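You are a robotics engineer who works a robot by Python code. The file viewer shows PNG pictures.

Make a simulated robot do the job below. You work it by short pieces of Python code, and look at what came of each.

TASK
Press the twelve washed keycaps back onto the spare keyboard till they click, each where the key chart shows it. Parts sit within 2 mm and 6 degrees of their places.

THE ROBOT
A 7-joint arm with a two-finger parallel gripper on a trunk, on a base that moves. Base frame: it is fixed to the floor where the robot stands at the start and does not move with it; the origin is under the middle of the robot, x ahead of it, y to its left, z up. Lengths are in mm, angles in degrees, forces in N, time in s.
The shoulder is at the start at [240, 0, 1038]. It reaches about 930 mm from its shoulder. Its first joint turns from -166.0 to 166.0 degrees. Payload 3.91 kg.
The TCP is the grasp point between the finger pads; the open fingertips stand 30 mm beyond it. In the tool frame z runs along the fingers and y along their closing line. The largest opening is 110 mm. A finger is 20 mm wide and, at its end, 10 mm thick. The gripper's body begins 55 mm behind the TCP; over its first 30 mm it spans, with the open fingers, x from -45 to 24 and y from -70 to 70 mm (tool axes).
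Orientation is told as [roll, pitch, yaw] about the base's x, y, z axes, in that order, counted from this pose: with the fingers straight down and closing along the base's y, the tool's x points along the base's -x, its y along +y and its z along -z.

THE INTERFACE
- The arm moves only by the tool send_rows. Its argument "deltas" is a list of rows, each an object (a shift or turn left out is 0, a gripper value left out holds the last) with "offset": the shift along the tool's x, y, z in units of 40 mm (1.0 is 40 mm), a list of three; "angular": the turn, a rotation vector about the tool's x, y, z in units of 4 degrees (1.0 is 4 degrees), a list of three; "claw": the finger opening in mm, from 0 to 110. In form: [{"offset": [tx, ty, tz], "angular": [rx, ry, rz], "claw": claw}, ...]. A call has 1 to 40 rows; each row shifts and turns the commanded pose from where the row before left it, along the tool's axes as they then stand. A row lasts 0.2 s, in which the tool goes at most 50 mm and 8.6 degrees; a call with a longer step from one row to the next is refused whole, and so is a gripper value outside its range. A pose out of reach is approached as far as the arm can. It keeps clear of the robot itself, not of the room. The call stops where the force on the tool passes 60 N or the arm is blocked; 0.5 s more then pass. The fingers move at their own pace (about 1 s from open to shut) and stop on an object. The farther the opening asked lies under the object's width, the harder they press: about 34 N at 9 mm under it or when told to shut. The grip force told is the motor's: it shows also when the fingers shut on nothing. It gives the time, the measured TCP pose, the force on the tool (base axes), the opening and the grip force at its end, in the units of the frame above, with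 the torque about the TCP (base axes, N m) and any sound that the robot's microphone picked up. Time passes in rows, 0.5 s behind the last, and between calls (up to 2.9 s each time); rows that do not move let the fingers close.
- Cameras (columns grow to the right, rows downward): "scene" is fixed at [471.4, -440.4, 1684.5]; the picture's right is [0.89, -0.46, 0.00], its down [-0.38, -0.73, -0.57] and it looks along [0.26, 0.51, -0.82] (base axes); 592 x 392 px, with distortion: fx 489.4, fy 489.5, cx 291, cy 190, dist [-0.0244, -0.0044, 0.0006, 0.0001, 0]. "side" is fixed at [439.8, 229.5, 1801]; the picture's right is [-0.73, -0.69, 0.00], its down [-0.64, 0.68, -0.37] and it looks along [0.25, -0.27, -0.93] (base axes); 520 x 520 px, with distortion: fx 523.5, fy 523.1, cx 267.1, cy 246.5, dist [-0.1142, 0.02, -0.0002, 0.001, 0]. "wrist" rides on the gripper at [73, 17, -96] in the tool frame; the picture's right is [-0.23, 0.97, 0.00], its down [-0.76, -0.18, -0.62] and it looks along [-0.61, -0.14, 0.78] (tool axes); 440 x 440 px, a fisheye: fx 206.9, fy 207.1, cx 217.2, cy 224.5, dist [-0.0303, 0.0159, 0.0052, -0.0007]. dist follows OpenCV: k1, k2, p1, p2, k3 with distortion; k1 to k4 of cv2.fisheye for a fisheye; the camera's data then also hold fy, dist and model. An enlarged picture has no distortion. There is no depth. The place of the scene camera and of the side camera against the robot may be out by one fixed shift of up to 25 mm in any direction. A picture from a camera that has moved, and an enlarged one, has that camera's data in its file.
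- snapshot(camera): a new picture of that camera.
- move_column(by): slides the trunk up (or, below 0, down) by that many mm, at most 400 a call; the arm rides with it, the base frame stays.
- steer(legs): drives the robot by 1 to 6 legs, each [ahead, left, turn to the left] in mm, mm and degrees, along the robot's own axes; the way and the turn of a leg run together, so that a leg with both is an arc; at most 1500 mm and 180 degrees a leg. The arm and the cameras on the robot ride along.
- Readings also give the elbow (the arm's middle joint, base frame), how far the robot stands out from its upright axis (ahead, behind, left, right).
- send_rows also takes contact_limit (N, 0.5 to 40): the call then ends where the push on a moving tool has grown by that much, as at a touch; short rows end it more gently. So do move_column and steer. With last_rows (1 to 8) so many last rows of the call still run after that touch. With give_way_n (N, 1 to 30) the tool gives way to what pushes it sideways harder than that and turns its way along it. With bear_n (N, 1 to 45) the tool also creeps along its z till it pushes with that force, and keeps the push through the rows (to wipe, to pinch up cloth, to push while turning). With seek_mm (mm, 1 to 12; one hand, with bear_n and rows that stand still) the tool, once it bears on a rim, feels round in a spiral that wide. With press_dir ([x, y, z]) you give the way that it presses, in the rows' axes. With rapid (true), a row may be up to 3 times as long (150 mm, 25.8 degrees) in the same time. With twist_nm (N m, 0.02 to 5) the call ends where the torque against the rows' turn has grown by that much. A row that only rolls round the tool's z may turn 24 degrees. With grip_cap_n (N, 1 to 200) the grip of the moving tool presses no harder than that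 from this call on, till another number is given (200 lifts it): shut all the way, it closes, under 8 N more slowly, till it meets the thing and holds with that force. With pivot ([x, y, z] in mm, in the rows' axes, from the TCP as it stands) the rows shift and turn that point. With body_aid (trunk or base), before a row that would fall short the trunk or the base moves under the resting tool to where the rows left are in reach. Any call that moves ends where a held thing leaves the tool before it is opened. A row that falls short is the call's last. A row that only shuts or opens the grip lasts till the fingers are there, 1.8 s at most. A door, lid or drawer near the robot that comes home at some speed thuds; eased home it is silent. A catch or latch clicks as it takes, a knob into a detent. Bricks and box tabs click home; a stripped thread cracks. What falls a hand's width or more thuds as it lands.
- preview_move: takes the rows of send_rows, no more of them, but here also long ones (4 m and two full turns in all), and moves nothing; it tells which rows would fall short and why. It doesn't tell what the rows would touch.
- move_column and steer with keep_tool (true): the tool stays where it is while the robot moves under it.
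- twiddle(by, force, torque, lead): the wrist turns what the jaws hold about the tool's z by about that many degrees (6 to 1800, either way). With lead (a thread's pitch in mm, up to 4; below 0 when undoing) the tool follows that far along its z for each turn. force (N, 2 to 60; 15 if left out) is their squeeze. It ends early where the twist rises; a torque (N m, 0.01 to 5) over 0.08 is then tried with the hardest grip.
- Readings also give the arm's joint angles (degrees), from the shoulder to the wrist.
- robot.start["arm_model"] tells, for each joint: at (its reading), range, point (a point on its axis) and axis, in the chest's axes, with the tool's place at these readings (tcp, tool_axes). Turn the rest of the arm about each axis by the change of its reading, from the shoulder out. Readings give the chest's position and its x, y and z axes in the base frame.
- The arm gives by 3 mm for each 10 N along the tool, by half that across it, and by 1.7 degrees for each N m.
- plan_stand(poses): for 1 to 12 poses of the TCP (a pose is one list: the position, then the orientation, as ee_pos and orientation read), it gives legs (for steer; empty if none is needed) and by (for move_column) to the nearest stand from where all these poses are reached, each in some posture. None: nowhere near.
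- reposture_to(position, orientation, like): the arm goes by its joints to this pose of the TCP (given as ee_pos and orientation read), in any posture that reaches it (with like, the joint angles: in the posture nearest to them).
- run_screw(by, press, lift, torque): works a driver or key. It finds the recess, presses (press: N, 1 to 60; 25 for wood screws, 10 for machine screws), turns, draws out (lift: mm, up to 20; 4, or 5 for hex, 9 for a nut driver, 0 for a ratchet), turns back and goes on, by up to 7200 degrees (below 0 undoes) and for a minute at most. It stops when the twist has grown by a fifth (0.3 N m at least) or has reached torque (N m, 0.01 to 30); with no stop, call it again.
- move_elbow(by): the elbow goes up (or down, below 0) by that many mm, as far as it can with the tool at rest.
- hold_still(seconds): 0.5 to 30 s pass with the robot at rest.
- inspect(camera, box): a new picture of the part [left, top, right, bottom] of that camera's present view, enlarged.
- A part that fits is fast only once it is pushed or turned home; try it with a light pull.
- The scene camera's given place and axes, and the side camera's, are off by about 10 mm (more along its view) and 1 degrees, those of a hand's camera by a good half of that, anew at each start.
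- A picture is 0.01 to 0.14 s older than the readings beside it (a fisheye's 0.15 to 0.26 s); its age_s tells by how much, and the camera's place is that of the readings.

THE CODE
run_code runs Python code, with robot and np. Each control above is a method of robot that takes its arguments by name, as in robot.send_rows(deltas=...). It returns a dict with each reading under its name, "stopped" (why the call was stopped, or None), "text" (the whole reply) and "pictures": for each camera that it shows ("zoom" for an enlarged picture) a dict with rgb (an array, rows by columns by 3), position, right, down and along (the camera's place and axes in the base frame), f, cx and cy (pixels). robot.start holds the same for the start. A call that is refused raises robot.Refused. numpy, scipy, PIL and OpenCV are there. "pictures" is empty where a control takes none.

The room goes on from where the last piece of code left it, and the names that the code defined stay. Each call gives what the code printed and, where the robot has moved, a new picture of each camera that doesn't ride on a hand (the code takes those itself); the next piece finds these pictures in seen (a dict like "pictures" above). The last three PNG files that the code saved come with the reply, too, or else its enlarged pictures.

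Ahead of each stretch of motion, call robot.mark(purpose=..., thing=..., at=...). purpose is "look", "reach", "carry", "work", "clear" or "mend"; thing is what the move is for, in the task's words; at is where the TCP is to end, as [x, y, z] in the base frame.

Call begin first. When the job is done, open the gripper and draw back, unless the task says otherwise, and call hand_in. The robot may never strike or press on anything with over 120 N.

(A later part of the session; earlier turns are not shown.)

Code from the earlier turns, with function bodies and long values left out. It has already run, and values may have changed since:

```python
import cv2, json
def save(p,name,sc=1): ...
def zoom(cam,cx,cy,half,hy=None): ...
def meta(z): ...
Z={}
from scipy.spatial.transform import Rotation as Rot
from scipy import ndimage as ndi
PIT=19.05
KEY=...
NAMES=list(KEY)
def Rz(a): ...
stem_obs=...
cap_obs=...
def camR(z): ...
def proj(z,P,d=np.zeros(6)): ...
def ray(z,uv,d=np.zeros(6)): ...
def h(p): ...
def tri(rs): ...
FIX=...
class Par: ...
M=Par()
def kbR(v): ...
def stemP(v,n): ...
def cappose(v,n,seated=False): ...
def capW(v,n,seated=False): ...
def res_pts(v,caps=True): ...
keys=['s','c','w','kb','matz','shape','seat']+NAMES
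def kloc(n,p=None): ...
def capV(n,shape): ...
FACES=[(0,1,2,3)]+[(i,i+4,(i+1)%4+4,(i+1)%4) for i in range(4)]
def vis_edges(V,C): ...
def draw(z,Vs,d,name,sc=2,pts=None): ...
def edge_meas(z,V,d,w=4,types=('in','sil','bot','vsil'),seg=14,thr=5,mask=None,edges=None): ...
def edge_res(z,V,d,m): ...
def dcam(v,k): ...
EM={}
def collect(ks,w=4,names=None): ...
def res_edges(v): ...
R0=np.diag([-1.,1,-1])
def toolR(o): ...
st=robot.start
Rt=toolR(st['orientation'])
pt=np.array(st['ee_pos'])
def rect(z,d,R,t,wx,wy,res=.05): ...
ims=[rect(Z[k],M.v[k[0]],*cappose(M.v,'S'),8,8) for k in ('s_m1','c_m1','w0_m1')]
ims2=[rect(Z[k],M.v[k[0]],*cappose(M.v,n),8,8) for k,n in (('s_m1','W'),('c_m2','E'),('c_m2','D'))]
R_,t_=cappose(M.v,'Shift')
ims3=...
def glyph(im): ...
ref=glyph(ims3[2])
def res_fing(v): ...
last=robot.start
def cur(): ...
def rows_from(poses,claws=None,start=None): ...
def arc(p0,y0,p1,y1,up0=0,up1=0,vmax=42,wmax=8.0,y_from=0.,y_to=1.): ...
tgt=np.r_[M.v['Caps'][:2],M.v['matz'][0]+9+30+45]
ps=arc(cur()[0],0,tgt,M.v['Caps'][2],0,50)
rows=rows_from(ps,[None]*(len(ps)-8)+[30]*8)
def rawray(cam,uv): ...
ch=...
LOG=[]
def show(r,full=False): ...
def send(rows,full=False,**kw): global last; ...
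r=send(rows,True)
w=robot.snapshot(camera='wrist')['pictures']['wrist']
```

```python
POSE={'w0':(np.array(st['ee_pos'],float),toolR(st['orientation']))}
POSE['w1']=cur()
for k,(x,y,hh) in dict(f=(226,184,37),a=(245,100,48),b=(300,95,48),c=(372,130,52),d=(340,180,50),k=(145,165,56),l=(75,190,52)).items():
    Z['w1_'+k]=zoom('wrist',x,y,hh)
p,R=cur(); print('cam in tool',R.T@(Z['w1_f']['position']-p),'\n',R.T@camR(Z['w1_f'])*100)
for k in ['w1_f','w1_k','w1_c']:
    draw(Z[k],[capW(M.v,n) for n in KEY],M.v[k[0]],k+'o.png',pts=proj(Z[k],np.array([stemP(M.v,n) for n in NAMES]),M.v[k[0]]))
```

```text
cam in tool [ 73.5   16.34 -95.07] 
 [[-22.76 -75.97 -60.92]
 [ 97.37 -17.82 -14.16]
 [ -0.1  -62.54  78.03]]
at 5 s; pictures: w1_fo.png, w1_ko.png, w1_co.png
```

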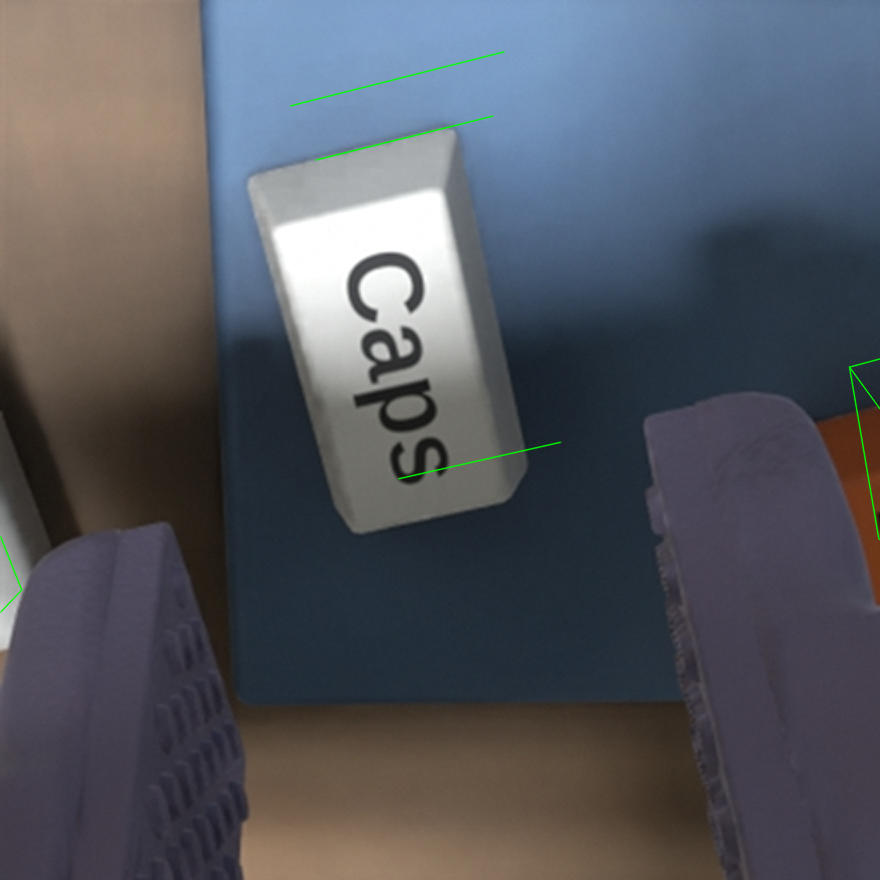

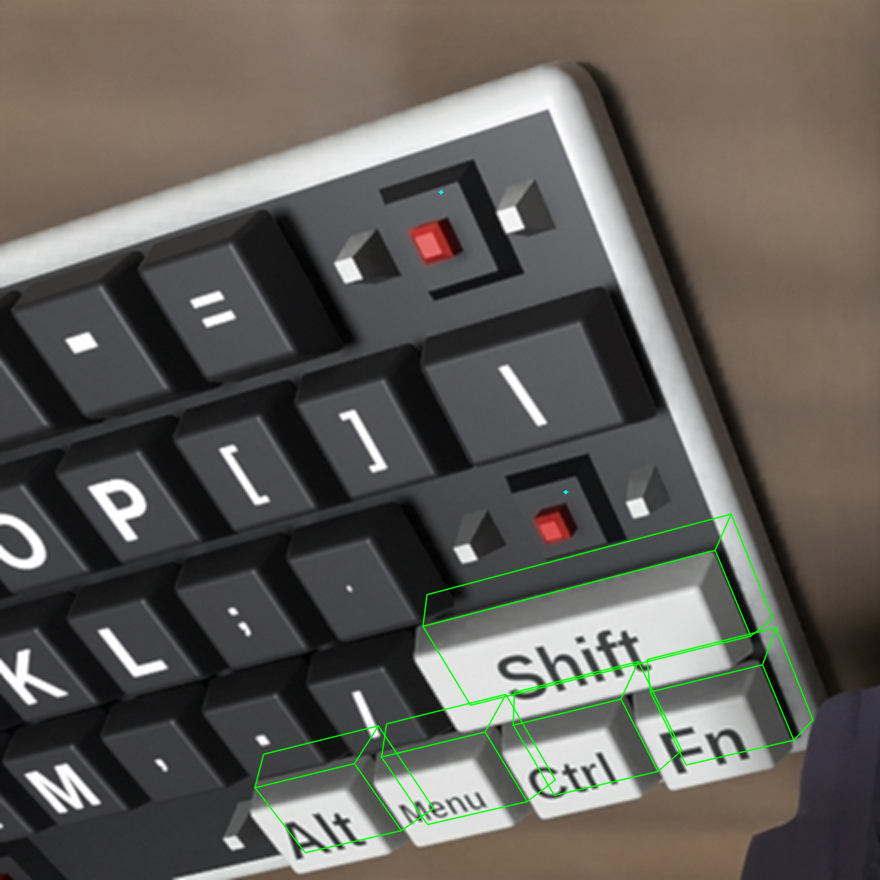

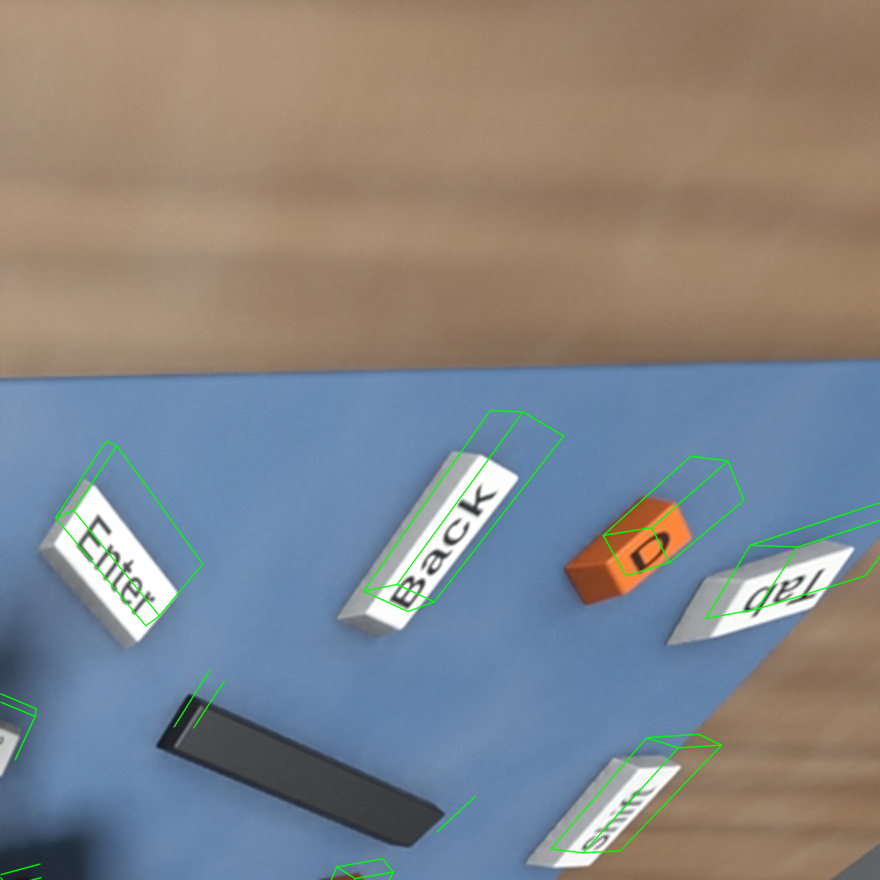

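```python
M.add('w0',np.zeros(6),[.5,.5,.5,.12,.12,.12]); M.add('w1',np.zeros(6),[.5,.5,.5,.12,.12,.12])
def dcam(v,k): return v['w']+v[k.split('_')[0]] if k[0]=='w' else v[k[0]]
stem_obs['w1_k']=dict(Back=(428,244),Enter=(549,527))
cap_obs['w1_f']=dict(Caps=[(443,187),(508,501),(354,534),(273,228)])
cap_obs['w1_c']=dict(Back=[(366,614),(480,455),(519,475),(402,630)],Enter=[(97,486),(178,594),(145,641),(59,539)])
def res_pts(v,caps=True):
    r=[]
    for k,o in stem_obs.items():
        r.append((proj(Z[k],np.array([stemP(v,n) for n in o]),dcam(v,k))-h(list(o.values()))).ravel()/.5)
    if caps:
      for k,o in cap_obs.items():
        for n,c in o.items():
            if n=='S': continue
            r.append((proj(Z[k],capW(v,n)[:4],dcam(v,k))-h(c)).ravel()/1.)
    return np.concatenate(r)
# nominal mount = mean of given camera pose in tool frame
def mount_nom():
    Ps=[];Rs=[]
    for k,(p,R) in POSE.items():
        z=[Z[a] for a in Z if a.startswith(k+'_')][0]; Ps.append(R.T@(z['position']-p)); Rs.append(R.T@camR(z))
    return np.mean(Ps,0),Rot.from_matrix(np.array(Rs)).mean().as_matrix(),np.array(Ps)
MP,MR,_=mount_nom()
def intool(z):
    y=dict(z); y['position']=MP; y['right'],y['down'],y['along']=MR.T; return y
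FO=[('w0_m2',1,-55,(343,132)),('w0_m2',-1,-55,(450,343)),('w0_kr',1,55,(578,78)),('w0_kr',-1,55,(574,322)),('w1_f',1,-15.05,(169,521)),('w1_f',1,15.05,(643,416))]
def res_fing(v):
    a,zt,e=v['fing']
    return np.concatenate([(proj(intool(Z[k]),np.array([sx*a,y+np.sign(y)*e,zt]),v['w'])-h(ob)).ravel()/2 for k,sx,y,ob in FO])
gk=keys+['pit','fing','w0','w1']
o=M.solve(lambda v:np.r_[res_pts(v),res_edges(v),res_fing(v)],gk,nfev=40)
for k in gk: print(k,M.v[k],M.sd[k])
print(res_fing(M.v))
ims=[draw(Z[k],[capW(M.v,n) for n in KEY],dcam(M.v,k),None,sc=1,pts=proj(Z[k],np.array([stemP(M.v,n) for n in NAMES]),dcam(M.v,k))) for k in ['w1_'+a for a in 'fabcdl']]
save(np.vstack([np.hstack(ims[:3]),np.hstack(ims[3:])]),'o.png')
```

```text
s [-0.24 -3.5  19.25 -0.16 -0.39  0.29] [1.09 1.08 2.43 0.06 0.07 0.14]
c [ 6.79  7.35  5.38 -0.87  1.61  0.15] [1.53 1.13 2.43 0.06 0.09 0.13]
w [ -5.54   1.89 -10.25  -0.05  -0.55   0.58] [0.4  0.47 0.82 0.11 0.14 0.11]
kb [682.57 207.76 843.07 -79.27] [0.7  0.7  0.92 0.15]
matz [825.68] [0.94]
shape [17.53 14.02  8.48] [0.07 0.04 0.07]
seat [4.45] [0.08]
Esc [729.05  -9.94 -22.73] [0.59 0.55 0.53]
Back [ 772.46 -131.46  -19.81] [0.78 0.75 0.22]
Tab [ 756.03 -238.77 -255.62] [0.94 0.92 0.33]
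W [ 665.73  -23.51 -166.88] [0.5  0.47 0.39]
E [ 655.16  -78.75 -271.85] [0.54 0.52 0.39]
Caps [ 683.96   22.03 -169.95] [0.51 0.48 0.23]
A [ 658.86 -166.15 -171.84] [0.69 0.68 0.39]
S [ 780.63   16.41 -190.77] [0.69 0.64 0.61]
D [ 768.66 -191.15  -33.77] [0.87 0.84 0.45]
Enter [ 774.11  -42.64 -129.29] [0.69 0.65 0.26]
Shift [ 689.09 -249.82   -0.39] [0.89 0.88 0.24]
Space [ 710.79 -128.62 -112.07] [0.68 0.65 0.16]
pit [19.08] [0.05]
fing [ 9.66 30.05  0.79] [0.14 0.5  0.21]
w0 [ 0.54 -1.01  0.33  0.09 -0.09  0.07] [0.44 0.43 0.48 0.11 0.09 0.09]
w1 [ 0.6   0.18 -1.01  0.07  0.25  0.03] [0.44 0.49 0.42 0.11 0.09 0.09]
[-0.07  0.34  0.6   0.25 -0.85 -0.26 -0.6   0.11 -0.28  0.37 -0.25  0.21]
at 5 s; pictures: o.png
```

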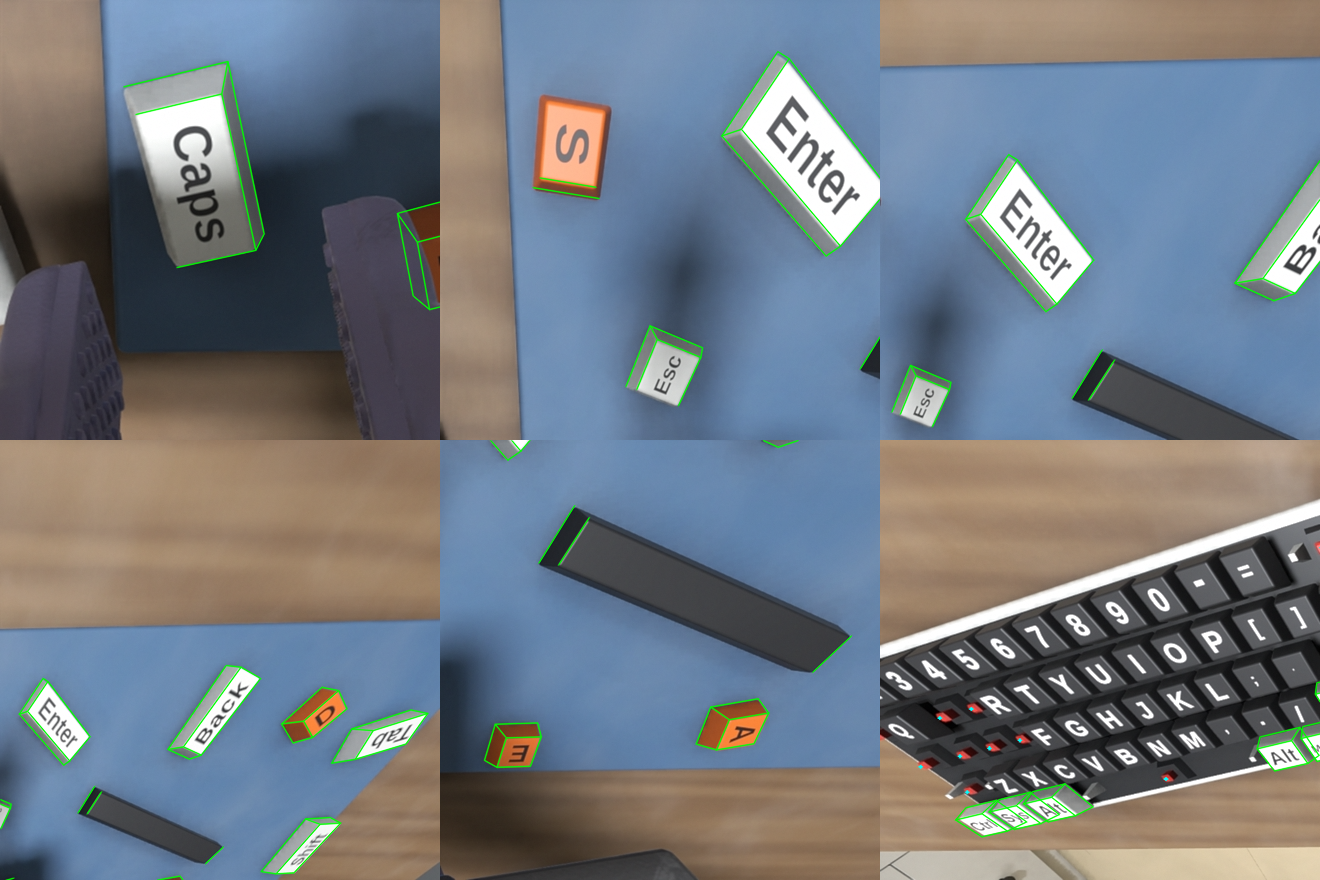

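```python
M.v['pit'][:]=19.05
def vis_edges(V,C):
    cen=V.mean(0); vis=[]
    for f in FACES:
        nrm=np.cross(V[f[1]]-V[f[0]],V[f[2]]-V[f[0]]); fc=V[list(f)].mean(0)
        if nrm@(fc-cen)<0: nrm=-nrm
        vis.append(nrm@(C-fc)/np.linalg.norm(nrm)/np.linalg.norm(C-fc))
    E=[]
    for i in range(4):
        j=(i+1)%4
        if vis[i+1]>0.12: E+= [(i,j,'in'),(i+4,j+4,'bot')]
        elif vis[i+1]<-0.02: E.append((i,j,'sil'))
        a,b=vis[i+1],vis[(i-1)%4+1]
        if max(a,b)>0.12 and min(a,b)<-0.02: E.append((i,i+4,'vsil'))
        elif min(a,b)>0.12: E.append((i,i+4,'vin'))
    return E
def fmask(z,gap):
    m=np.zeros(z['rgb'].shape[:2],np.uint8); y=intool(z)
    for s in (-1,1):
        P=np.array([[x,s*(gap/2+yy),zz] for x in(-10.5,10.5) for yy,zz in((-.3,30.4),(11,30.4),(-.3,-45),(17,-45),(16,10))])
        cv2.fillConvexPoly(m,cv2.convexHull(np.int32(proj(y,P,M.v['w']))),1)
    return m>0
for k in Z:
    if k[0]=='w': Z[k]['mask']=fmask(Z[k],110 if k[1]=='0' else 30)
BLK={}
for i in range(12): BLK['r0_%d'%i]=(1.5+i,0,1)
for u in [2]+list(range(5,14)): BLK['r1_%d'%u]=(u,1,1)
BLK['bs']=(14.25,1,1.5)
for i in range(8): BLK['r2_%d'%i]=(5.25+i,2,1)
for i in range(10): BLK['r3_%d'%i]=(2.75+i,3,1)
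EDGEN=list(KEY); KEY.update(BLK); FIX.update(BLK)
M.add('leg',[0,0,.5],[1,1,1]); M.add('legm',[0,0],[1,1])
RES=.1
def gray(z):
    if 'g' not in z: z['g']=z['rgb'][...,:2].astype(np.float32).mean(2)
    return z['g']
def rectg(z,d,R,t,wx,wy):
    xs=np.arange(-round(wx/RES),round(wx/RES)+1)*RES; ys=-np.arange(-round(wy/RES),round(wy/RES)+1)*RES; X,Y=np.meshgrid(xs,ys)
    C,_=ray(z,(0,0),d)
    if (t-C)@z['along']<25: return None
    c=proj(z,t,d)[0]; Hh,Ww=z['rgb'].shape[:2]
    if not(0<c[0]<Ww and 0<c[1]<Hh): return None
    q=proj(z,np.c_[X.ravel(),Y.ravel(),0*X.ravel()]@R.T+t,d).reshape(*X.shape,2).astype(np.float32)
    ok=(q[...,0]>=0)&(q[...,0]<Ww-1)&(q[...,1]>=0)&(q[...,1]<Hh-1)
    if 'mask' in z: ok&=cv2.remap(z['mask'].astype(np.uint8),q[...,0],q[...,1],cv2.INTER_NEAREST)==0
    return cv2.remap(gray(z),q[...,0],q[...,1],cv2.INTER_CUBIC,borderMode=cv2.BORDER_REPLICATE),ok
def bp(a): return cv2.GaussianBlur(a,(0,0),2)-cv2.GaussianBlur(a,(0,0),9)
def tw(n): return min(5.3+(KEY[n][2]-1)*PIT/2,14)
TPL={};LO={}
def legP(v,n,seated=False):
    R,t=cappose(v,n,seated); return t+R@[0,0,v['leg'][2]]
def make_tpl():
    for n in KEY:
        if n=='Space': continue
        R,_=cappose(M.v,n); t=legP(M.v,n)
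        for k in ['s_kl','s_kr','s_km','s_m1','s_m2','s_m3']:
            o=rectg(Z[k],M.v['s'],R,t,tw(n),5)
            if o and o[1].all():
                TPL[n]=cv2.GaussianBlur(o[0],(0,0),1.5); LO[k,n]=proj(Z[k],t,M.v['s'])[0]; break
def match(z,d,n,R,t,sr=1.5,minc=.8):
    o=rectg(z,d,R,t,tw(n)+sr,5+sr)
    if not o: return None
    s=round(sr/RES)
    if not o[1][s:-s,s:-s].all(): return None
    c=cv2.matchTemplate(cv2.GaussianBlur(o[0],(0,0),1.5),TPL[n],cv2.TM_CCOEFF_NORMED)
    iy,ix=np.unravel_index(c.argmax(),c.shape)
    if c[iy,ix]<minc or iy in(0,c.shape[0]-1) or ix in(0,c.shape[1]-1): return None
    sub=lambda a,b,e:.5*(a-e)/(a-2*b+e)
    off=np.array([(ix+sub(*c[iy,ix-1:ix+2])-(c.shape[1]-1)/2)*RES,-(iy+sub(*c[iy-1:iy+2,ix])-(c.shape[0]-1)/2)*RES,0])
    return proj(z,t+R@off,d)[0],off,c[iy,ix]
def collect_leg(ks,names=None,sr=1.5):
    for k in ks:
        for n in (names or TPL):
            o=match(Z[k],dcam(M.v,k),n,cappose(M.v,n)[0],legP(M.v,n),sr)
            LO.pop((k,n),None)
            if o: LO[k,n]=o[0]
def res_leg(v):
    Rk=kbR(v); P={}
    for n in set(n for k,n in LO):
        if n in FIX: P[n]=v['kb'][:3]+Rk@(kloc(n)+[0,0,v['seat'][0]])+v['leg']
        else: P[n]=np.array([v[n][0]+v['legm'][0],v[n][1]+v['legm'][1],v['matz'][0]+v['shape'][2]+v['leg'][2]])
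    by={}
    for (k,n),u in LO.items(): by.setdefault(k,[]).append((P[n],u))
    return np.concatenate([(proj(Z[k],np.array([a for a,b in l]),dcam(v,k))-np.array([b for a,b in l])).ravel()/.3 for k,l in by.items()])
gk=keys+['fing','w0','w1','leg','legm','kbt']
allres=lambda v:np.r_[res_pts(v,False),res_edges(v),res_fing(v),res_leg(v)]
import time
for it in range(2):
    t0=time.time()
    LO.clear(); make_tpl(); collect_leg([k for k in Z if k[0]!='s']); collect(list(Z),3,EDGEN)
    o=M.solve(allres,gk,nfev=15)
    print(len(LO),np.median(abs(res_leg(M.v)))*.3,np.median(abs(res_edges(M.v)))*.4,time.time()-t0)
for k in gk: print(k,M.v[k],M.sd[k])
```

```text
230 0.0899602806115638 0.16970320473370842 7.925226211547852
240 0.06995121568849072 0.16376780509341549 4.136305809020996
s [ 0.13 -1.7  20.22 -0.08 -0.43  0.28] [0.91 0.72 0.79 0.03 0.06 0.14]
c [ 7.08  5.64  5.99 -0.96  1.59  0.15] [1.34 0.83 0.77 0.03 0.09 0.12]
w [ -5.23   2.12 -10.17   0.04  -0.64   0.51] [0.35 0.42 0.69 0.08 0.12 0.11]
kb [682.53 207.87 842.99 -79.25] [0.6  0.42 0.84 0.15]
matz [825.82] [0.84]
shape [17.64 14.07  8.25] [0.03 0.01 0.04]
seat [4.5] [0.07]
Esc [729.13  -9.64 -22.89] [0.38 0.48 0.45]
Back [ 772.59 -131.07  -19.78] [0.54 0.57 0.22]
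Tab [ 756.26 -238.36 -255.81] [0.76 0.54 0.34]
W [ 665.84  -23.16 -167.18] [0.39 0.4  0.44]
E [ 655.3   -78.37 -271.91] [0.45 0.39 0.46]
Caps [ 684.04   22.3  -169.83] [0.37 0.42 0.22]
A [ 659.07 -165.71 -171.88] [0.6  0.4  0.42]
S [ 780.59   16.67 -190.54] [0.37 0.58 0.34]
D [ 768.82 -190.68  -33.77] [0.66 0.56 0.49]
Enter [ 774.16  -42.25 -129.13] [0.41 0.57 0.18]
Shift [ 689.31 -249.35   -0.32] [0.78 0.43 0.26]
Space [ 710.88 -128.23 -112.04] [0.53 0.46 0.15]
fing [ 9.65 30.05  0.79] [0.14 0.5  0.18]
w0 [ 0.63 -1.35  0.76 -0.01  0.    0.11] [0.44 0.42 0.4  0.08 0.07 0.08]
w1 [ 0.69  0.54 -1.43  0.15  0.18 -0.02] [0.44 0.42 0.4  0.08 0.07 0.08]
leg [-0.03 -0.03  0.71] [0.02 0.02 0.03]
legm [-0. -0.] [0.02 0.02]
kbt [ 0.07 -0.02] [0.03 0.02]
at 5 s; pictures: none, as the robot has not moved
```

```python
def campose(z,d):
    R=camR(z); return z['position']+R@d[:3],R@Rot.from_rotvec(np.radians(d[3:6])).as_matrix()
def vis_pose(view):
    k=[a for a in Z if a.startswith(view+'_')][0]
    C,Rc=campose(Z[k],dcam(M.v,k)); c,rc=campose(intool(Z[k]),M.v['w'])
    R=Rc@rc.T; return C-R@c,R
def rpy(R): return Rot.from_matrix(R@R0.T).as_euler('xyz',degrees=True)
for vw in('w0','w1'):
    p,R=vis_pose(vw); print(p,rpy(R),POSE[vw][0],rpy(POSE[vw][1]))
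def rawproj(cam,P,z=None):
    if cam=='wrist':
        z=robot.start['pictures']['wrist']; c,rc=campose(intool(z),M.v['w']); q=(np.atleast_2d(P)-c)@rc   # P in tool frame
        K=np.array([[z['f'],0,z['cx']],[0,z['fy'],z['cy']],[0,0,1]])
        return cv2.fisheye.projectPoints(q[None],np.zeros(3),np.zeros(3),K,z['dist'])[0][0]
    z=robot.start['pictures'][cam]; C,R=campose(z,M.v['s' if cam=='side' else 'c']); q=(np.atleast_2d(P)-C)@R
    K=np.array([[z['f'],0,z['cx']],[0,z['fy'],z['cy']],[0,0,1]])
    return cv2.projectPoints(q,np.zeros(3),np.zeros(3),K,z['dist'])[0][:,0]
def fixed_look(P,gap=None,pose=None,name='fx',Vs=()):
    out=[];zs=[]
    for cam,c,hh in(('side','s',44),('scene','c',50)):
        u=rawproj(cam,P)[0]; z=zoom(cam,u[0],u[1],hh); zs.append(z); pts=None
        if gap is not None:
            p,R=pose; pts=proj(z,np.array([[x,s*(gap/2+y),30] for x in(-9.65,9.65) for s in(-1,1) for y in(.8,10)])@R.T+p,M.v[c])
        im=draw(z,Vs,M.v[c],None,sc=3,pts=pts); u=(proj(z,P,M.v[c])[0]*3).astype(int)
        out.append(cv2.getRectSubPix(im,(750,750),(float(u[0]),float(u[1]))))
    save(np.hstack(out),name+'.png'); return zs
p,R=vis_pose('w1')
zs=fixed_look(p+R[:,2]*30,30,(p,R))
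```

```text
[ 515.96   29.25 1073.41] [ 0.04  0.09 -0.08] [ 515.9   27.8 1074.6] [0. 0. 0.]
[687.34  20.72 906.63] [   0.28    0.01 -169.67] [686.3  21.1 905.6] [   0.1    0.  -169.8]
at 5 s; pictures: fx.png
```

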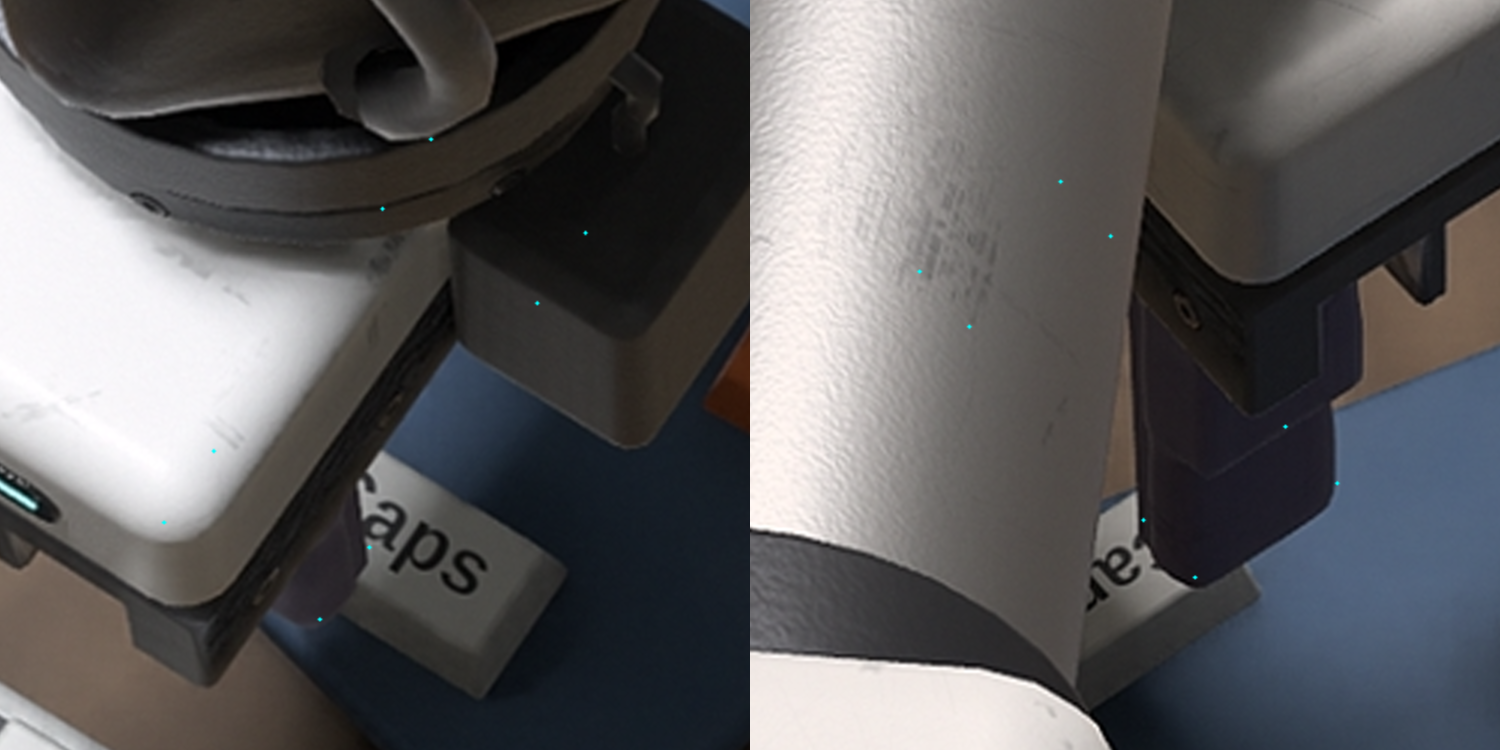

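```python
STATE={n:'mat' for n in NAMES}
_cappose=cappose
def cappose(v,n,seated=False): return _cappose(v,n,seated or STATE.get(n)=='on')
def res_leg(v,lo=None):
    lo=LO if lo is None else lo
    Rk=kbR(v); by={}
    for (k,n),u in lo.items():
        if n in FIX or n in Z[k].get('on',()): P=v['kb'][:3]+Rk@(kloc(n)+[0,0,v['seat'][0]])+v['leg']
        else: P=np.array([v[n][0]+v['legm'][0],v[n][1]+v['legm'][1],v['matz'][0]+v['shape'][2]+v['leg'][2]])
        by.setdefault(k,[]).append((P,u))
    return np.concatenate([(proj(Z[k],np.array([a for a,b in l]),dcam(v,k))-np.array([b for a,b in l])).ravel()/.3 for k,l in by.items()]+[[]])
def res_edges(v,em=None):
    em=EM if em is None else em; W={}
    for n in set(n for k,n in em):
        R,t=_cappose(v,n); W[n]=capV(n,v['shape'])@R.T+t
    return np.concatenate([edge_res(Z[k],W[n],dcam(v,k),m)/.5 for (k,n),m in em.items()]+[[]])
CMD=vis_pose('w1'); NV=1; VP={}
def go(poses,claws=None,**kw):
    global CMD
    r=send(rows_from(poses,claws,CMD),**kw); CMD=poses[-1]; return r
def cover(pts,hh=50,nmax=5):
    pts=[p for p in pts if np.hypot(*(p-[217,224]))<185]; out=[]
    while pts and len(out)<nmax:
        A=np.array(pts); best=None
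        for x in range(hh+10,440-hh-9,8):
            for y in range(hh+10,260,8):
                ins=(abs(A-[x,y]).max(1)<hh-12); sc=ins.sum()-1e-3*(np.abs(A[ins].mean(0)-[x,y]).sum() if ins.any() else 0)
                if best is None or sc>best[0]: best=(sc,x,y,ins)
        if not best[3].any(): break
        out.append((best[1],best[2],hh)); pts=list(A[~best[3]])
    return out
def look(update=True,quiet=False):
    global NV,CMD
    NV+=1; vw='w%d'%NV; POSE[vw]=cur(); p,R=CMD; gap=last['finger_gap']
    names=[n for n in TPL if n in FIX or STATE[n]=='mat']
    P=(np.array([legP(M.v,n) for n in names])-p)@R
    U=rawproj('wrist',P); near=np.linalg.norm(P[:,:2]-[40,0],axis=1)<170
    U=[u for u,nr in zip(U,near) if nr and u[1]<262-(u[0]-217)*.14-6]
    boxes=[(226,184,37)]+cover(U); ks=[]
    for i,b in enumerate(boxes):
        k='%s_%d'%(vw,i); z=Z[k]=zoom('wrist',*b); z['mask']=fmask(z,gap); z['gap']=gap; ks.append(k)
        for n in NAMES:
            if STATE[n]=='held':
                V=capV(n,M.v['shape'])*1.1@HELD[0].T+HELD[1]; m=z['mask'].astype(np.uint8)
                cv2.fillConvexPoly(m,cv2.convexHull(np.int32(proj(intool(z),V,M.v['w']))),1); z['mask']=m>0
    M.add(vw,np.zeros(6),[.7,.7,.7,.15,.15,.15])
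    for sr in(3.,1.):
        collect_leg(ks,names,sr); lo={a:b for a,b in LO.items() if a[0] in ks}; em={}
        if sr<2:
            collect(ks,3,[n for n in NAMES if STATE[n]=='mat']); em={a:b for a,b in EM.items() if a[0] in ks}
        M.solve(lambda v:np.r_[res_leg(v,lo),res_edges(v,em)],[vw],loss='cauchy' if sr<2 else 'soft',nfev=30)
    q,Q=vis_pose(vw); VP[vw]=(q,Q,p,R)
    if not quiet: print(vw,'n',len(lo),len(em),'res',round(np.median(abs(res_leg(M.v,lo)))*.3,2),'vis',q,rpy(Q),'vis-cmd',q-p,np.degrees(Rot.from_matrix(Q@R.T).as_rotvec()),'vis-read',q-POSE[vw][0],'sd',M.sd[vw][:3])
    if update: CMD=(q,Q)
    return vw
def matTop(): return M.v['matz'][0]+M.v['shape'][2]+.65
def keyTop(n): return (stemP(M.v,n)+[0,0,M.v['seat'][0]+.65])
g=np.r_[M.v['Caps'][:2],matTop()-3.5+30]
robot.mark(purpose='reach',thing='Caps keycap',at=[float(x) for x in g])
ps=arc(CMD[0],rpy(CMD[1])[2],g,M.v['Caps'][2],-10,15,vmax=20)
go(ps,[26]*len(ps))
vw=look()
draw(Z[vw+'_0'],[capW(M.v,'Caps')],dcam(M.v,vw+'_0'),'o.png')
zs=fixed_look(CMD[0]+CMD[1][:,2]*30,last['finger_gap'],CMD)
```

```text
t 6.7 [683.4, 22.9, 860.4] [-0.2, 0.2, -169.9] F [-0.2, 0.0, -0.3] T [-0.01, -0.02, 0.02] gap 26.2 0.1 stop None {"joints allow a turn about the tool's z of": [130.0, -220.0]}
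w2 n 57 6 res 0.08 vis [684.22  22.27 859.  ] [  -0.15    0.35 -169.95] vis-cmd [ 0.18 -0.03 -2.22] [ 0.21 -0.32 -0.12] vis-read [ 0.82 -0.63 -1.4 ] sd [0.03 0.06 0.02]
at 7 s; pictures: scene, side, o.png, fx.png
```

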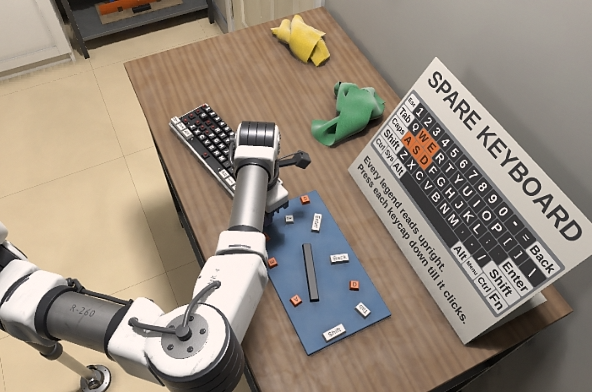

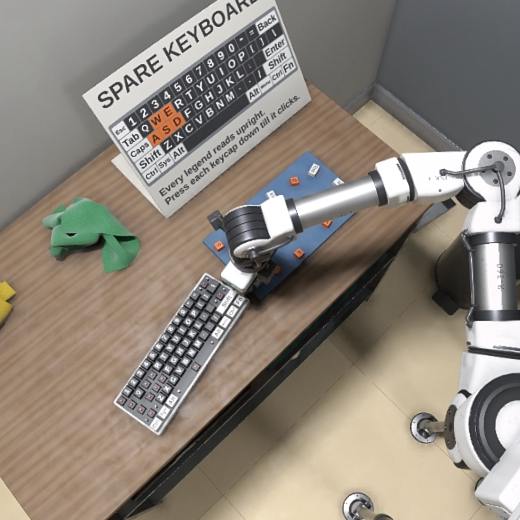

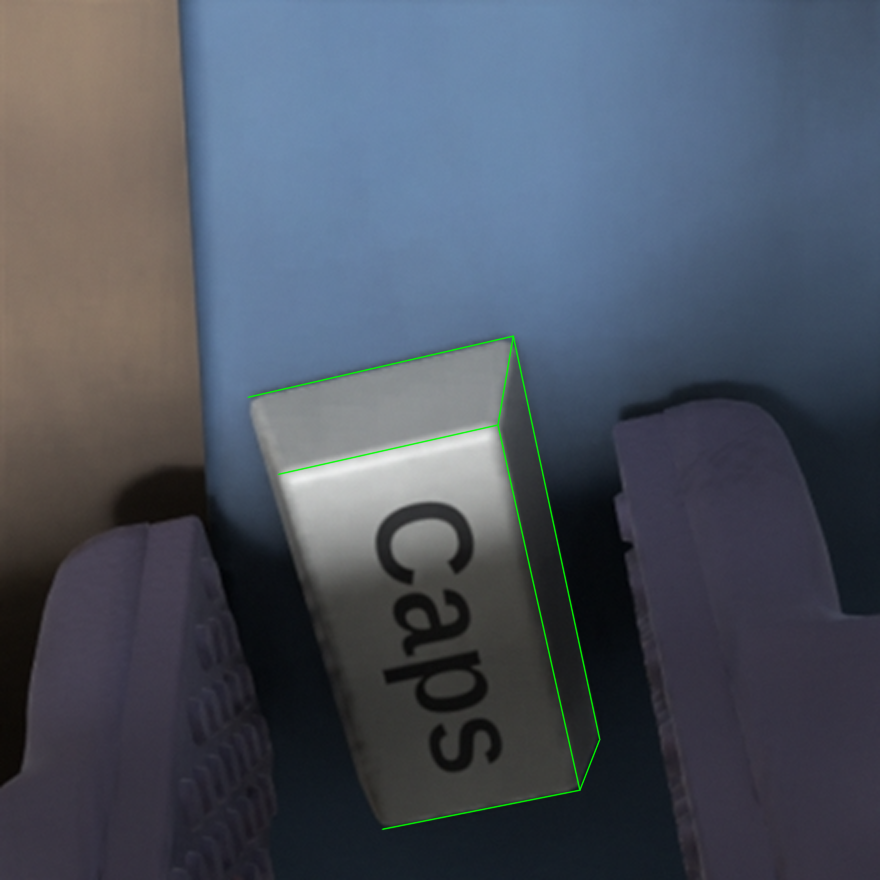

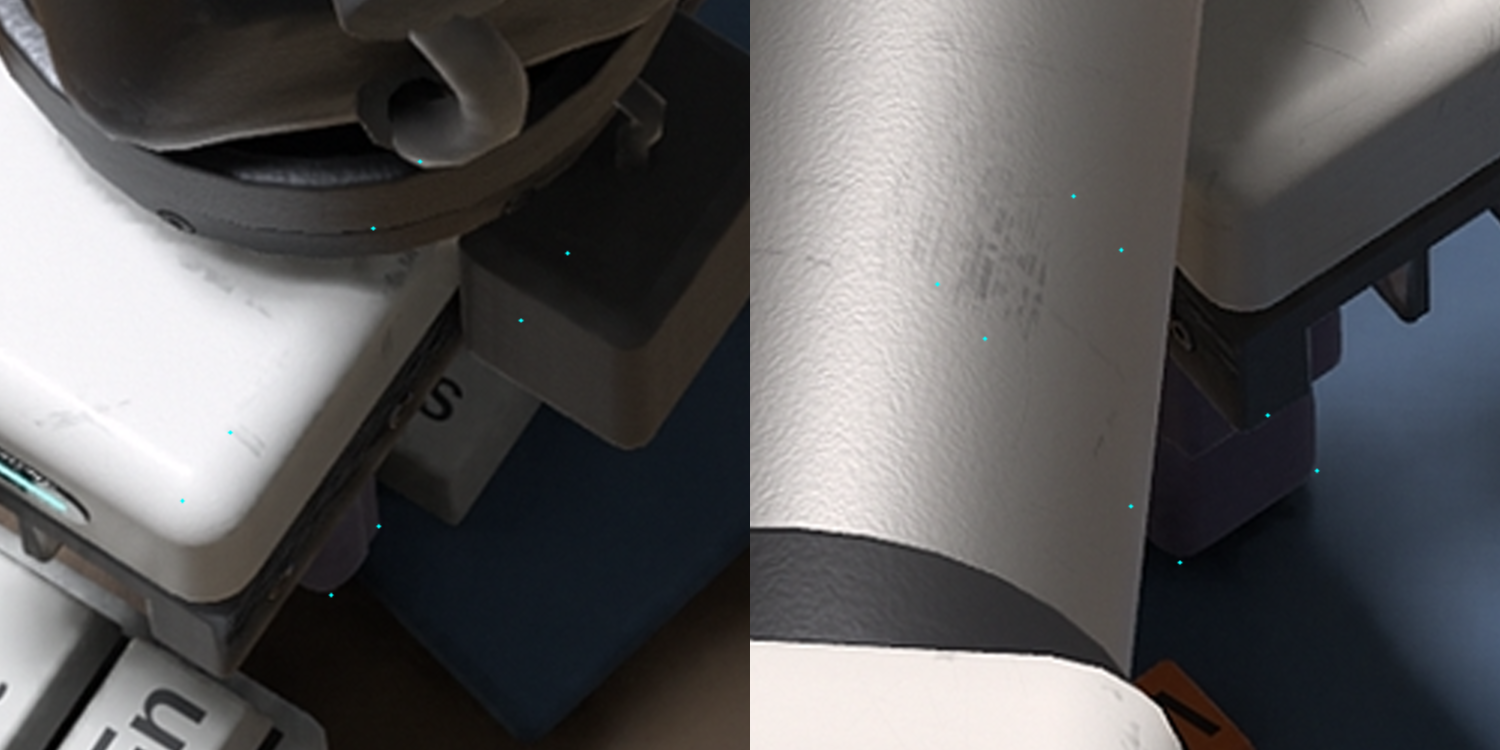

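```python
r=robot.snapshot(camera='wrist'); print(r['text']); print({k:v for k,v in r.items() if k not in('pictures','text')}); print(meta(r['pictures']['wrist']))
vw=look()
for k in Z:
    if k[:2] in('w1','w2','w3'): print(k,Z[k]['position'],Z[k]['age_s'])
```

```text
taken
{'stopped': None, 'taken': ''}
{'position': array([758.6,  17.3, 957.5]), 'right': array([-0.05, -1.  , -0.  ]), 'down': array([-0.78,  0.04,  0.62]), 'along': array([-0.62,  0.03, -0.78]), 'f': 206.9, 'cx': 217.2, 'cy': 224.5, 'fy': 207.1, 'dist': array([-0.03,  0.02,  0.01, -0.  ]), 'model': 'fisheye', 'age_s': 0.169}
w3 n 54 6 res 0.1 vis [684.21  22.25 858.99] [  -0.15    0.35 -169.95] vis-cmd [-0.01 -0.02 -0.01] [0. 0. 0.] vis-read [ 0.81 -0.65 -1.41] sd [0.03 0.06 0.02]
w1_f [ 761.5   18.2 1000.7] 0.177
w1_a [ 761.5   18.2 1000.7] 0.177
w1_b [ 761.5   18.2 1000.7] 0.177
w1_c [ 761.5   18.2 1000.7] 0.177
w1_d [ 761.5   18.2 1000.7] 0.177
w1_k [ 761.5   18.2 1000.7] 0.177
w1_l [ 761.5   18.2 1000.7] 0.177
w2_0 [758.6  17.3 957.5] 0.169
w2_1 [758.6  17.3 957.5] 0.169
w2_2 [758.6  17.3 957.5] 0.169
w2_3 [758.6  17.3 957.5] 0.169
w2_4 [758.6  17.3 957.5] 0.169
w2_5 [758.6  17.3 957.5] 0.169
w3_0 [758.6  17.3 957.5] 0.169
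w3_1 [758.6  17.3 957.5] 0.169
w3_2 [758.6  17.3 957.5] 0.169
w3_3 [758.6  17.3 957.5] 0.169
w3_4 [758.6  17.3 957.5] 0.169
w3_5 [758.6  17.3 957.5] 0.169
at 7 s; pictures: 051_zoom.png, 052_zoom.png, 053_zoom.png
```

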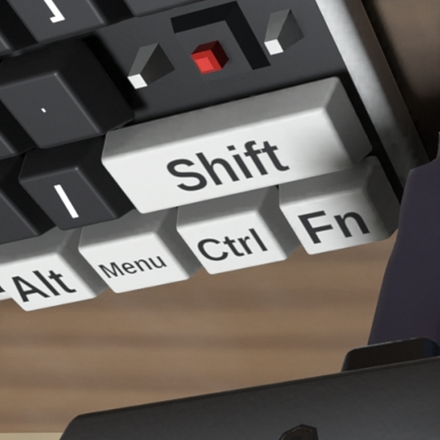

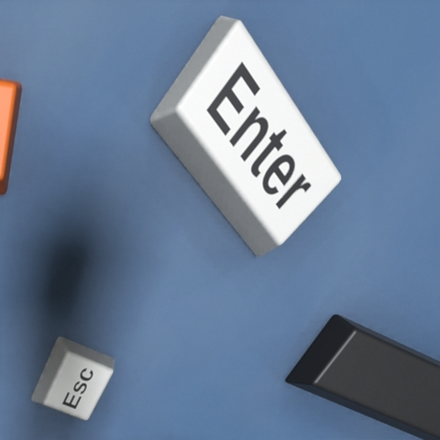

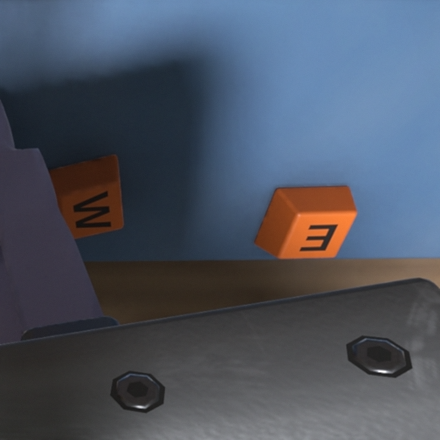

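```python
def drop(vw):
    for D in (LO,EM):
        for a in [a for a in D if a[0].split('_')[0]==vw]: D.pop(a)
drop('w3')
last=robot.hold_still(seconds=0.5); show(last)
vw=look()
z=Z[vw+'_0']; print(z['position'],z['age_s'])
im=np.clip((z['rgb']/255.)**.6*255,0,255).astype(np.uint8); save(im[170:330,50:390],'o.png',4)
```

```text
t 7.2 [683.5, 22.8, 860.1] [-0.2, 0.2, -169.9] F [-0.2, -0.4, -1.0] T [0.0, -0.02, 0.03] gap 26.2 0.0 stop None {'mean force': [-0.15, 0.08, -0.28]}
w4 n 54 6 res 0.1 vis [684.19  22.24 858.92] [  -0.17    0.39 -169.93] vis-cmd [-0.03 -0.01 -0.07] [ 0.03 -0.04  0.02] vis-read [ 0.69 -0.56 -1.18] sd [0.03 0.06 0.02]
[758.6  17.1 957.2] 0.178
at 7 s; pictures: scene, side, o.png
```

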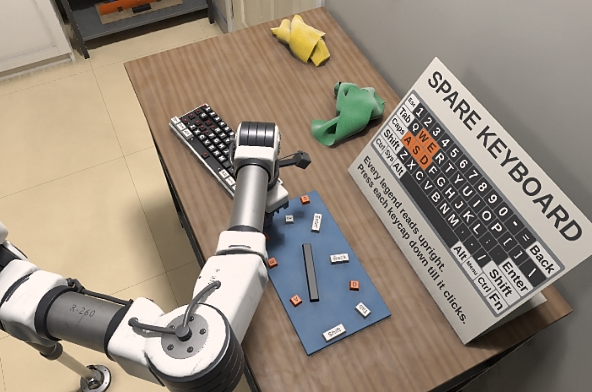

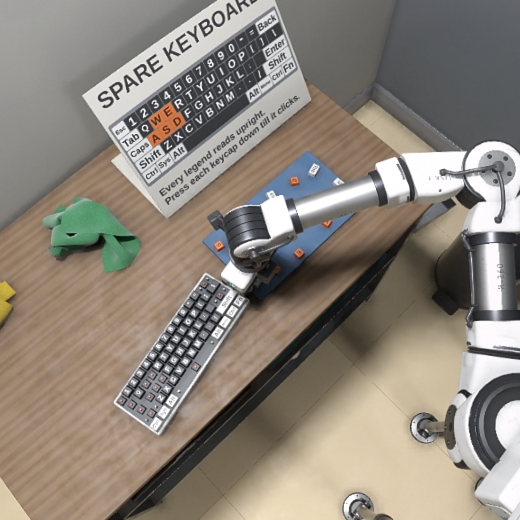

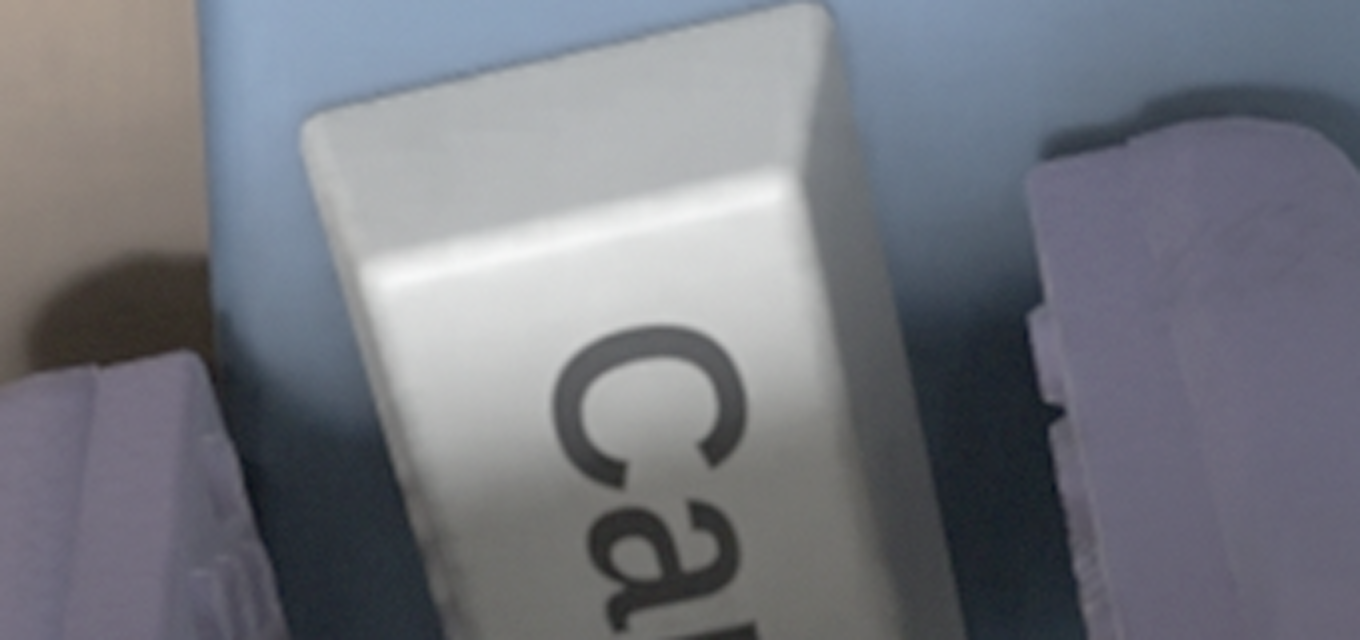

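```python
drop('w2')
MP=np.array([73.,17,-96])
def renom(vw):
    p,R=POSE[vw]
    for k in Z:
        if k.startswith(vw+'_') and 'pos0' not in Z[k]:
            z=Z[k]; z['pos0']=z['position']; z['R0']=camR(z)
            z['position']=(z['pos0']+p+R@MP)/2
            z['right'],z['down'],z['along']=Rot.from_matrix(np.array([z['R0'],R@MR])).mean().as_matrix().T
for vw in POSE: renom(vw)
M.s['w1']=np.array([3,3,3,.7,.7,.7]); M.s['w4']=M.s['w0']=np.array([.5,.5,.5,.12,.12,.12])
FO+=[('w4_0',1,-13.1,(2*(50+197/4),2*(170+349/4))),('w4_0',1,13.1,(2*(50+1024/4),2*(170+166/4)))]
gk=keys+['fing','w0','w1','w4','leg','legm','kbt']
o=M.solve(allres,gk,nfev=25)
print(np.median(abs(res_leg(M.v)))*.3,np.median(abs(res_edges(M.v)))*.5)
for k in gk: print(k,M.v[k],M.sd[k])
print(res_fing(M.v))
for vw in('w0','w1','w4'):
    p,R=vis_pose(vw); print(p,rpy(R),POSE[vw][0],rpy(POSE[vw][1]))
print('depth',matTop()-(p[2]-30))
```

```text
0.073522516080061 0.16813615855250946
s [ 0.7  -2.59 19.33 -0.08 -0.44  0.27] [0.94 0.76 0.77 0.04 0.06 0.13]
c [ 7.51  5.29  4.78 -0.96  1.58  0.13] [1.33 0.84 0.76 0.03 0.09 0.12]
w [-5.05  1.97 -9.45  0.08 -0.7   0.53] [0.33 0.42 0.65 0.08 0.12 0.1 ]
kb [682.57 207.34 844.08 -79.24] [0.59 0.41 0.81 0.14]
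matz [826.89] [0.81]
shape [17.61 14.07  8.23] [0.03 0.01 0.04]
seat [4.49] [0.07]
Esc [729.24 -10.15 -22.9 ] [0.38 0.48 0.46]
Back [ 772.74 -131.59  -19.75] [0.54 0.56 0.25]
Tab [ 756.45 -238.88 -255.8 ] [0.75 0.54 0.4 ]
W [ 665.94  -23.71 -167.18] [0.39 0.4  0.52]
E [ 655.43  -78.92 -271.71] [0.45 0.39 0.43]
Caps [ 684.14   21.78 -169.88] [0.37 0.42 0.22]
A [ 659.23 -166.26 -171.86] [0.6 0.4 0.5]
S [ 780.69   16.17 -190.47] [0.37 0.57 0.37]
D [ 769.   -191.19  -33.75] [0.65 0.55 0.59]
Enter [ 774.29  -42.76 -129.04] [0.4  0.56 0.18]
Shift [ 689.49 -249.89   -0.3 ] [0.77 0.43 0.29]
Space [ 711.02 -128.76 -112.02] [0.53 0.46 0.15]
fing [ 9.65 30.04  0.73] [0.13 0.5  0.14]
w0 [ 0.3  -0.3  -0.4  -0.01  0.06  0.07] [0.44 0.42 0.39 0.08 0.07 0.08]
w1 [ 0.64  0.89 -2.81  0.08  0.26 -0.04] [0.44 0.42 0.4  0.09 0.07 0.08]
w4 [ 0.33 -0.41 -0.11  0.14 -0.    0.02] [0.43 0.41 0.4  0.08 0.07 0.08]
leg [-0.03 -0.03  0.73] [0.02 0.02 0.03]
legm [-0.01 -0.  ] [0.02 0.02]
kbt [ 0.07 -0.03] [0.03 0.02]
[ 0.13  0.2   0.79  0.17 -0.55 -0.4  -0.2   0.1  -0.02  0.22 -0.31  0.14 -0.31  0.27 -0.1   0.07]
[ 515.86   28.7  1074.58] [ 0.07  0.03 -0.02] [ 515.9   27.8 1074.6] [0. 0. 0.]
[687.55  20.14 907.87] [   0.3    -0.02 -169.61] [686.3  21.1 905.6] [   0.1    0.  -169.8]
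[684.42  21.67 860.16] [  -0.15    0.35 -169.86] [683.5  22.8 860.1] [  -0.2    0.2 -169.9]
depth 5.612966589006078
at 7 s; pictures: none, as the robot has not moved
```

```python
CMD=vis_pose('w4')
g=np.r_[M.v['Caps'][:2],matTop()-3.5+30]; G=(g,toolR([0,0,M.v['Caps'][2]]))
robot.mark(purpose='reach',thing='Caps keycap',at=[float(x) for x in g])
go([G,G],[21,0],grip_cap_n=15)
def set_held(n):
    global HELD
    R,t=_cappose(M.v,n); HELD=(CMD[1].T@R,CMD[1].T@(t-CMD[0])); STATE[n]='held'
def bright(z,g=.6):
    y=dict(z); y['rgb']=np.clip((z['rgb']/255.)**g*255,0,255).astype(np.uint8); y.pop('fl',None); y.pop('g',None); return y
def meas_held(n,z=None,name='held.png',zsig=.4,ws=(7,3,2.5)):
    global HELD
    if z is None: z=Z['w%d_0'%NV]
    y=bright(intool(z)); y['mask']=fmask(z,z['gap']+.8); R0_,t0=HELD; H=Par(); H.add('x',np.zeros(6),[1.5,1.5,zsig,2,2,2])
    pose=lambda v:(Rot.from_rotvec(np.radians(v['x'][3:])).as_matrix()@R0_,t0+v['x'][:3])
    VV=lambda v:capV(n,M.v['shape'])@pose(v)[0].T+pose(v)[1]
    LP=lambda v:pose(v)[1]+pose(v)[0][:,2]*M.v['leg'][2]
    for w in ws:
        m=edge_meas(y,VV(H.v),M.v['w'],w=w,thr=2.5,mask=y['mask'],types=('in','sil','bot','vsil'))
        lg=match(y,M.v['w'],n,pose(H.v)[0],LP(H.v),2.,.6) if n in TPL else None
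        f=lambda v:np.r_[edge_res(y,VV(v),M.v['w'],m)/1.2,(proj(y,LP(v),M.v['w'])[0]-lg[0])/.5 if lg else []]
        H.solve(f,['x'],loss='cauchy' if w<5 else 'soft')
    HELD=pose(H.v)
    print(n,'in tool',HELD[1],'chg',H.v['x'],'sd',H.sd['x'],'n',len(m),'res',round(np.median(abs(f(H.v)))*1.2,2),'leg',lg and (lg[1][:2],round(float(lg[2]),2)),'up',np.degrees(HELD[0][:2,2]))
    if name: draw(y,[VV(H.v)],M.v['w'],name,pts=m[:,3:5])
set_held('Caps'); vw=look(); meas_held('Caps')
```

```text
t 8.4 [683.9, 22.8, 863.4] [-0.1, -0.5, -170.4] F [0.2, 0.7, 0.1] T [0.02, 0.03, 0.01] gap 14.9 13.3 stop None {"joints allow a turn about the tool's z of": [130.0, -220.0]}
w5 n 59 6 res 0.08 vis [684.58  21.94 862.67] [  -0.05   -0.35 -170.38] vis-cmd [0.43 0.16 0.39] [-0.02  0.36 -0.49] vis-read [ 0.68 -0.86 -0.73] sd [0.03 0.06 0.02]
Caps in tool [-0.64  0.01 27.38] chg [-0.64  0.01  0.23 -0.15 -0.34  0.24] sd [0.22 1.5  0.37 1.79 0.53 1.23] n 12 res 0.4 leg None up [ 0.34 -0.15]
at 8 s; pictures: scene, side, held.png
```

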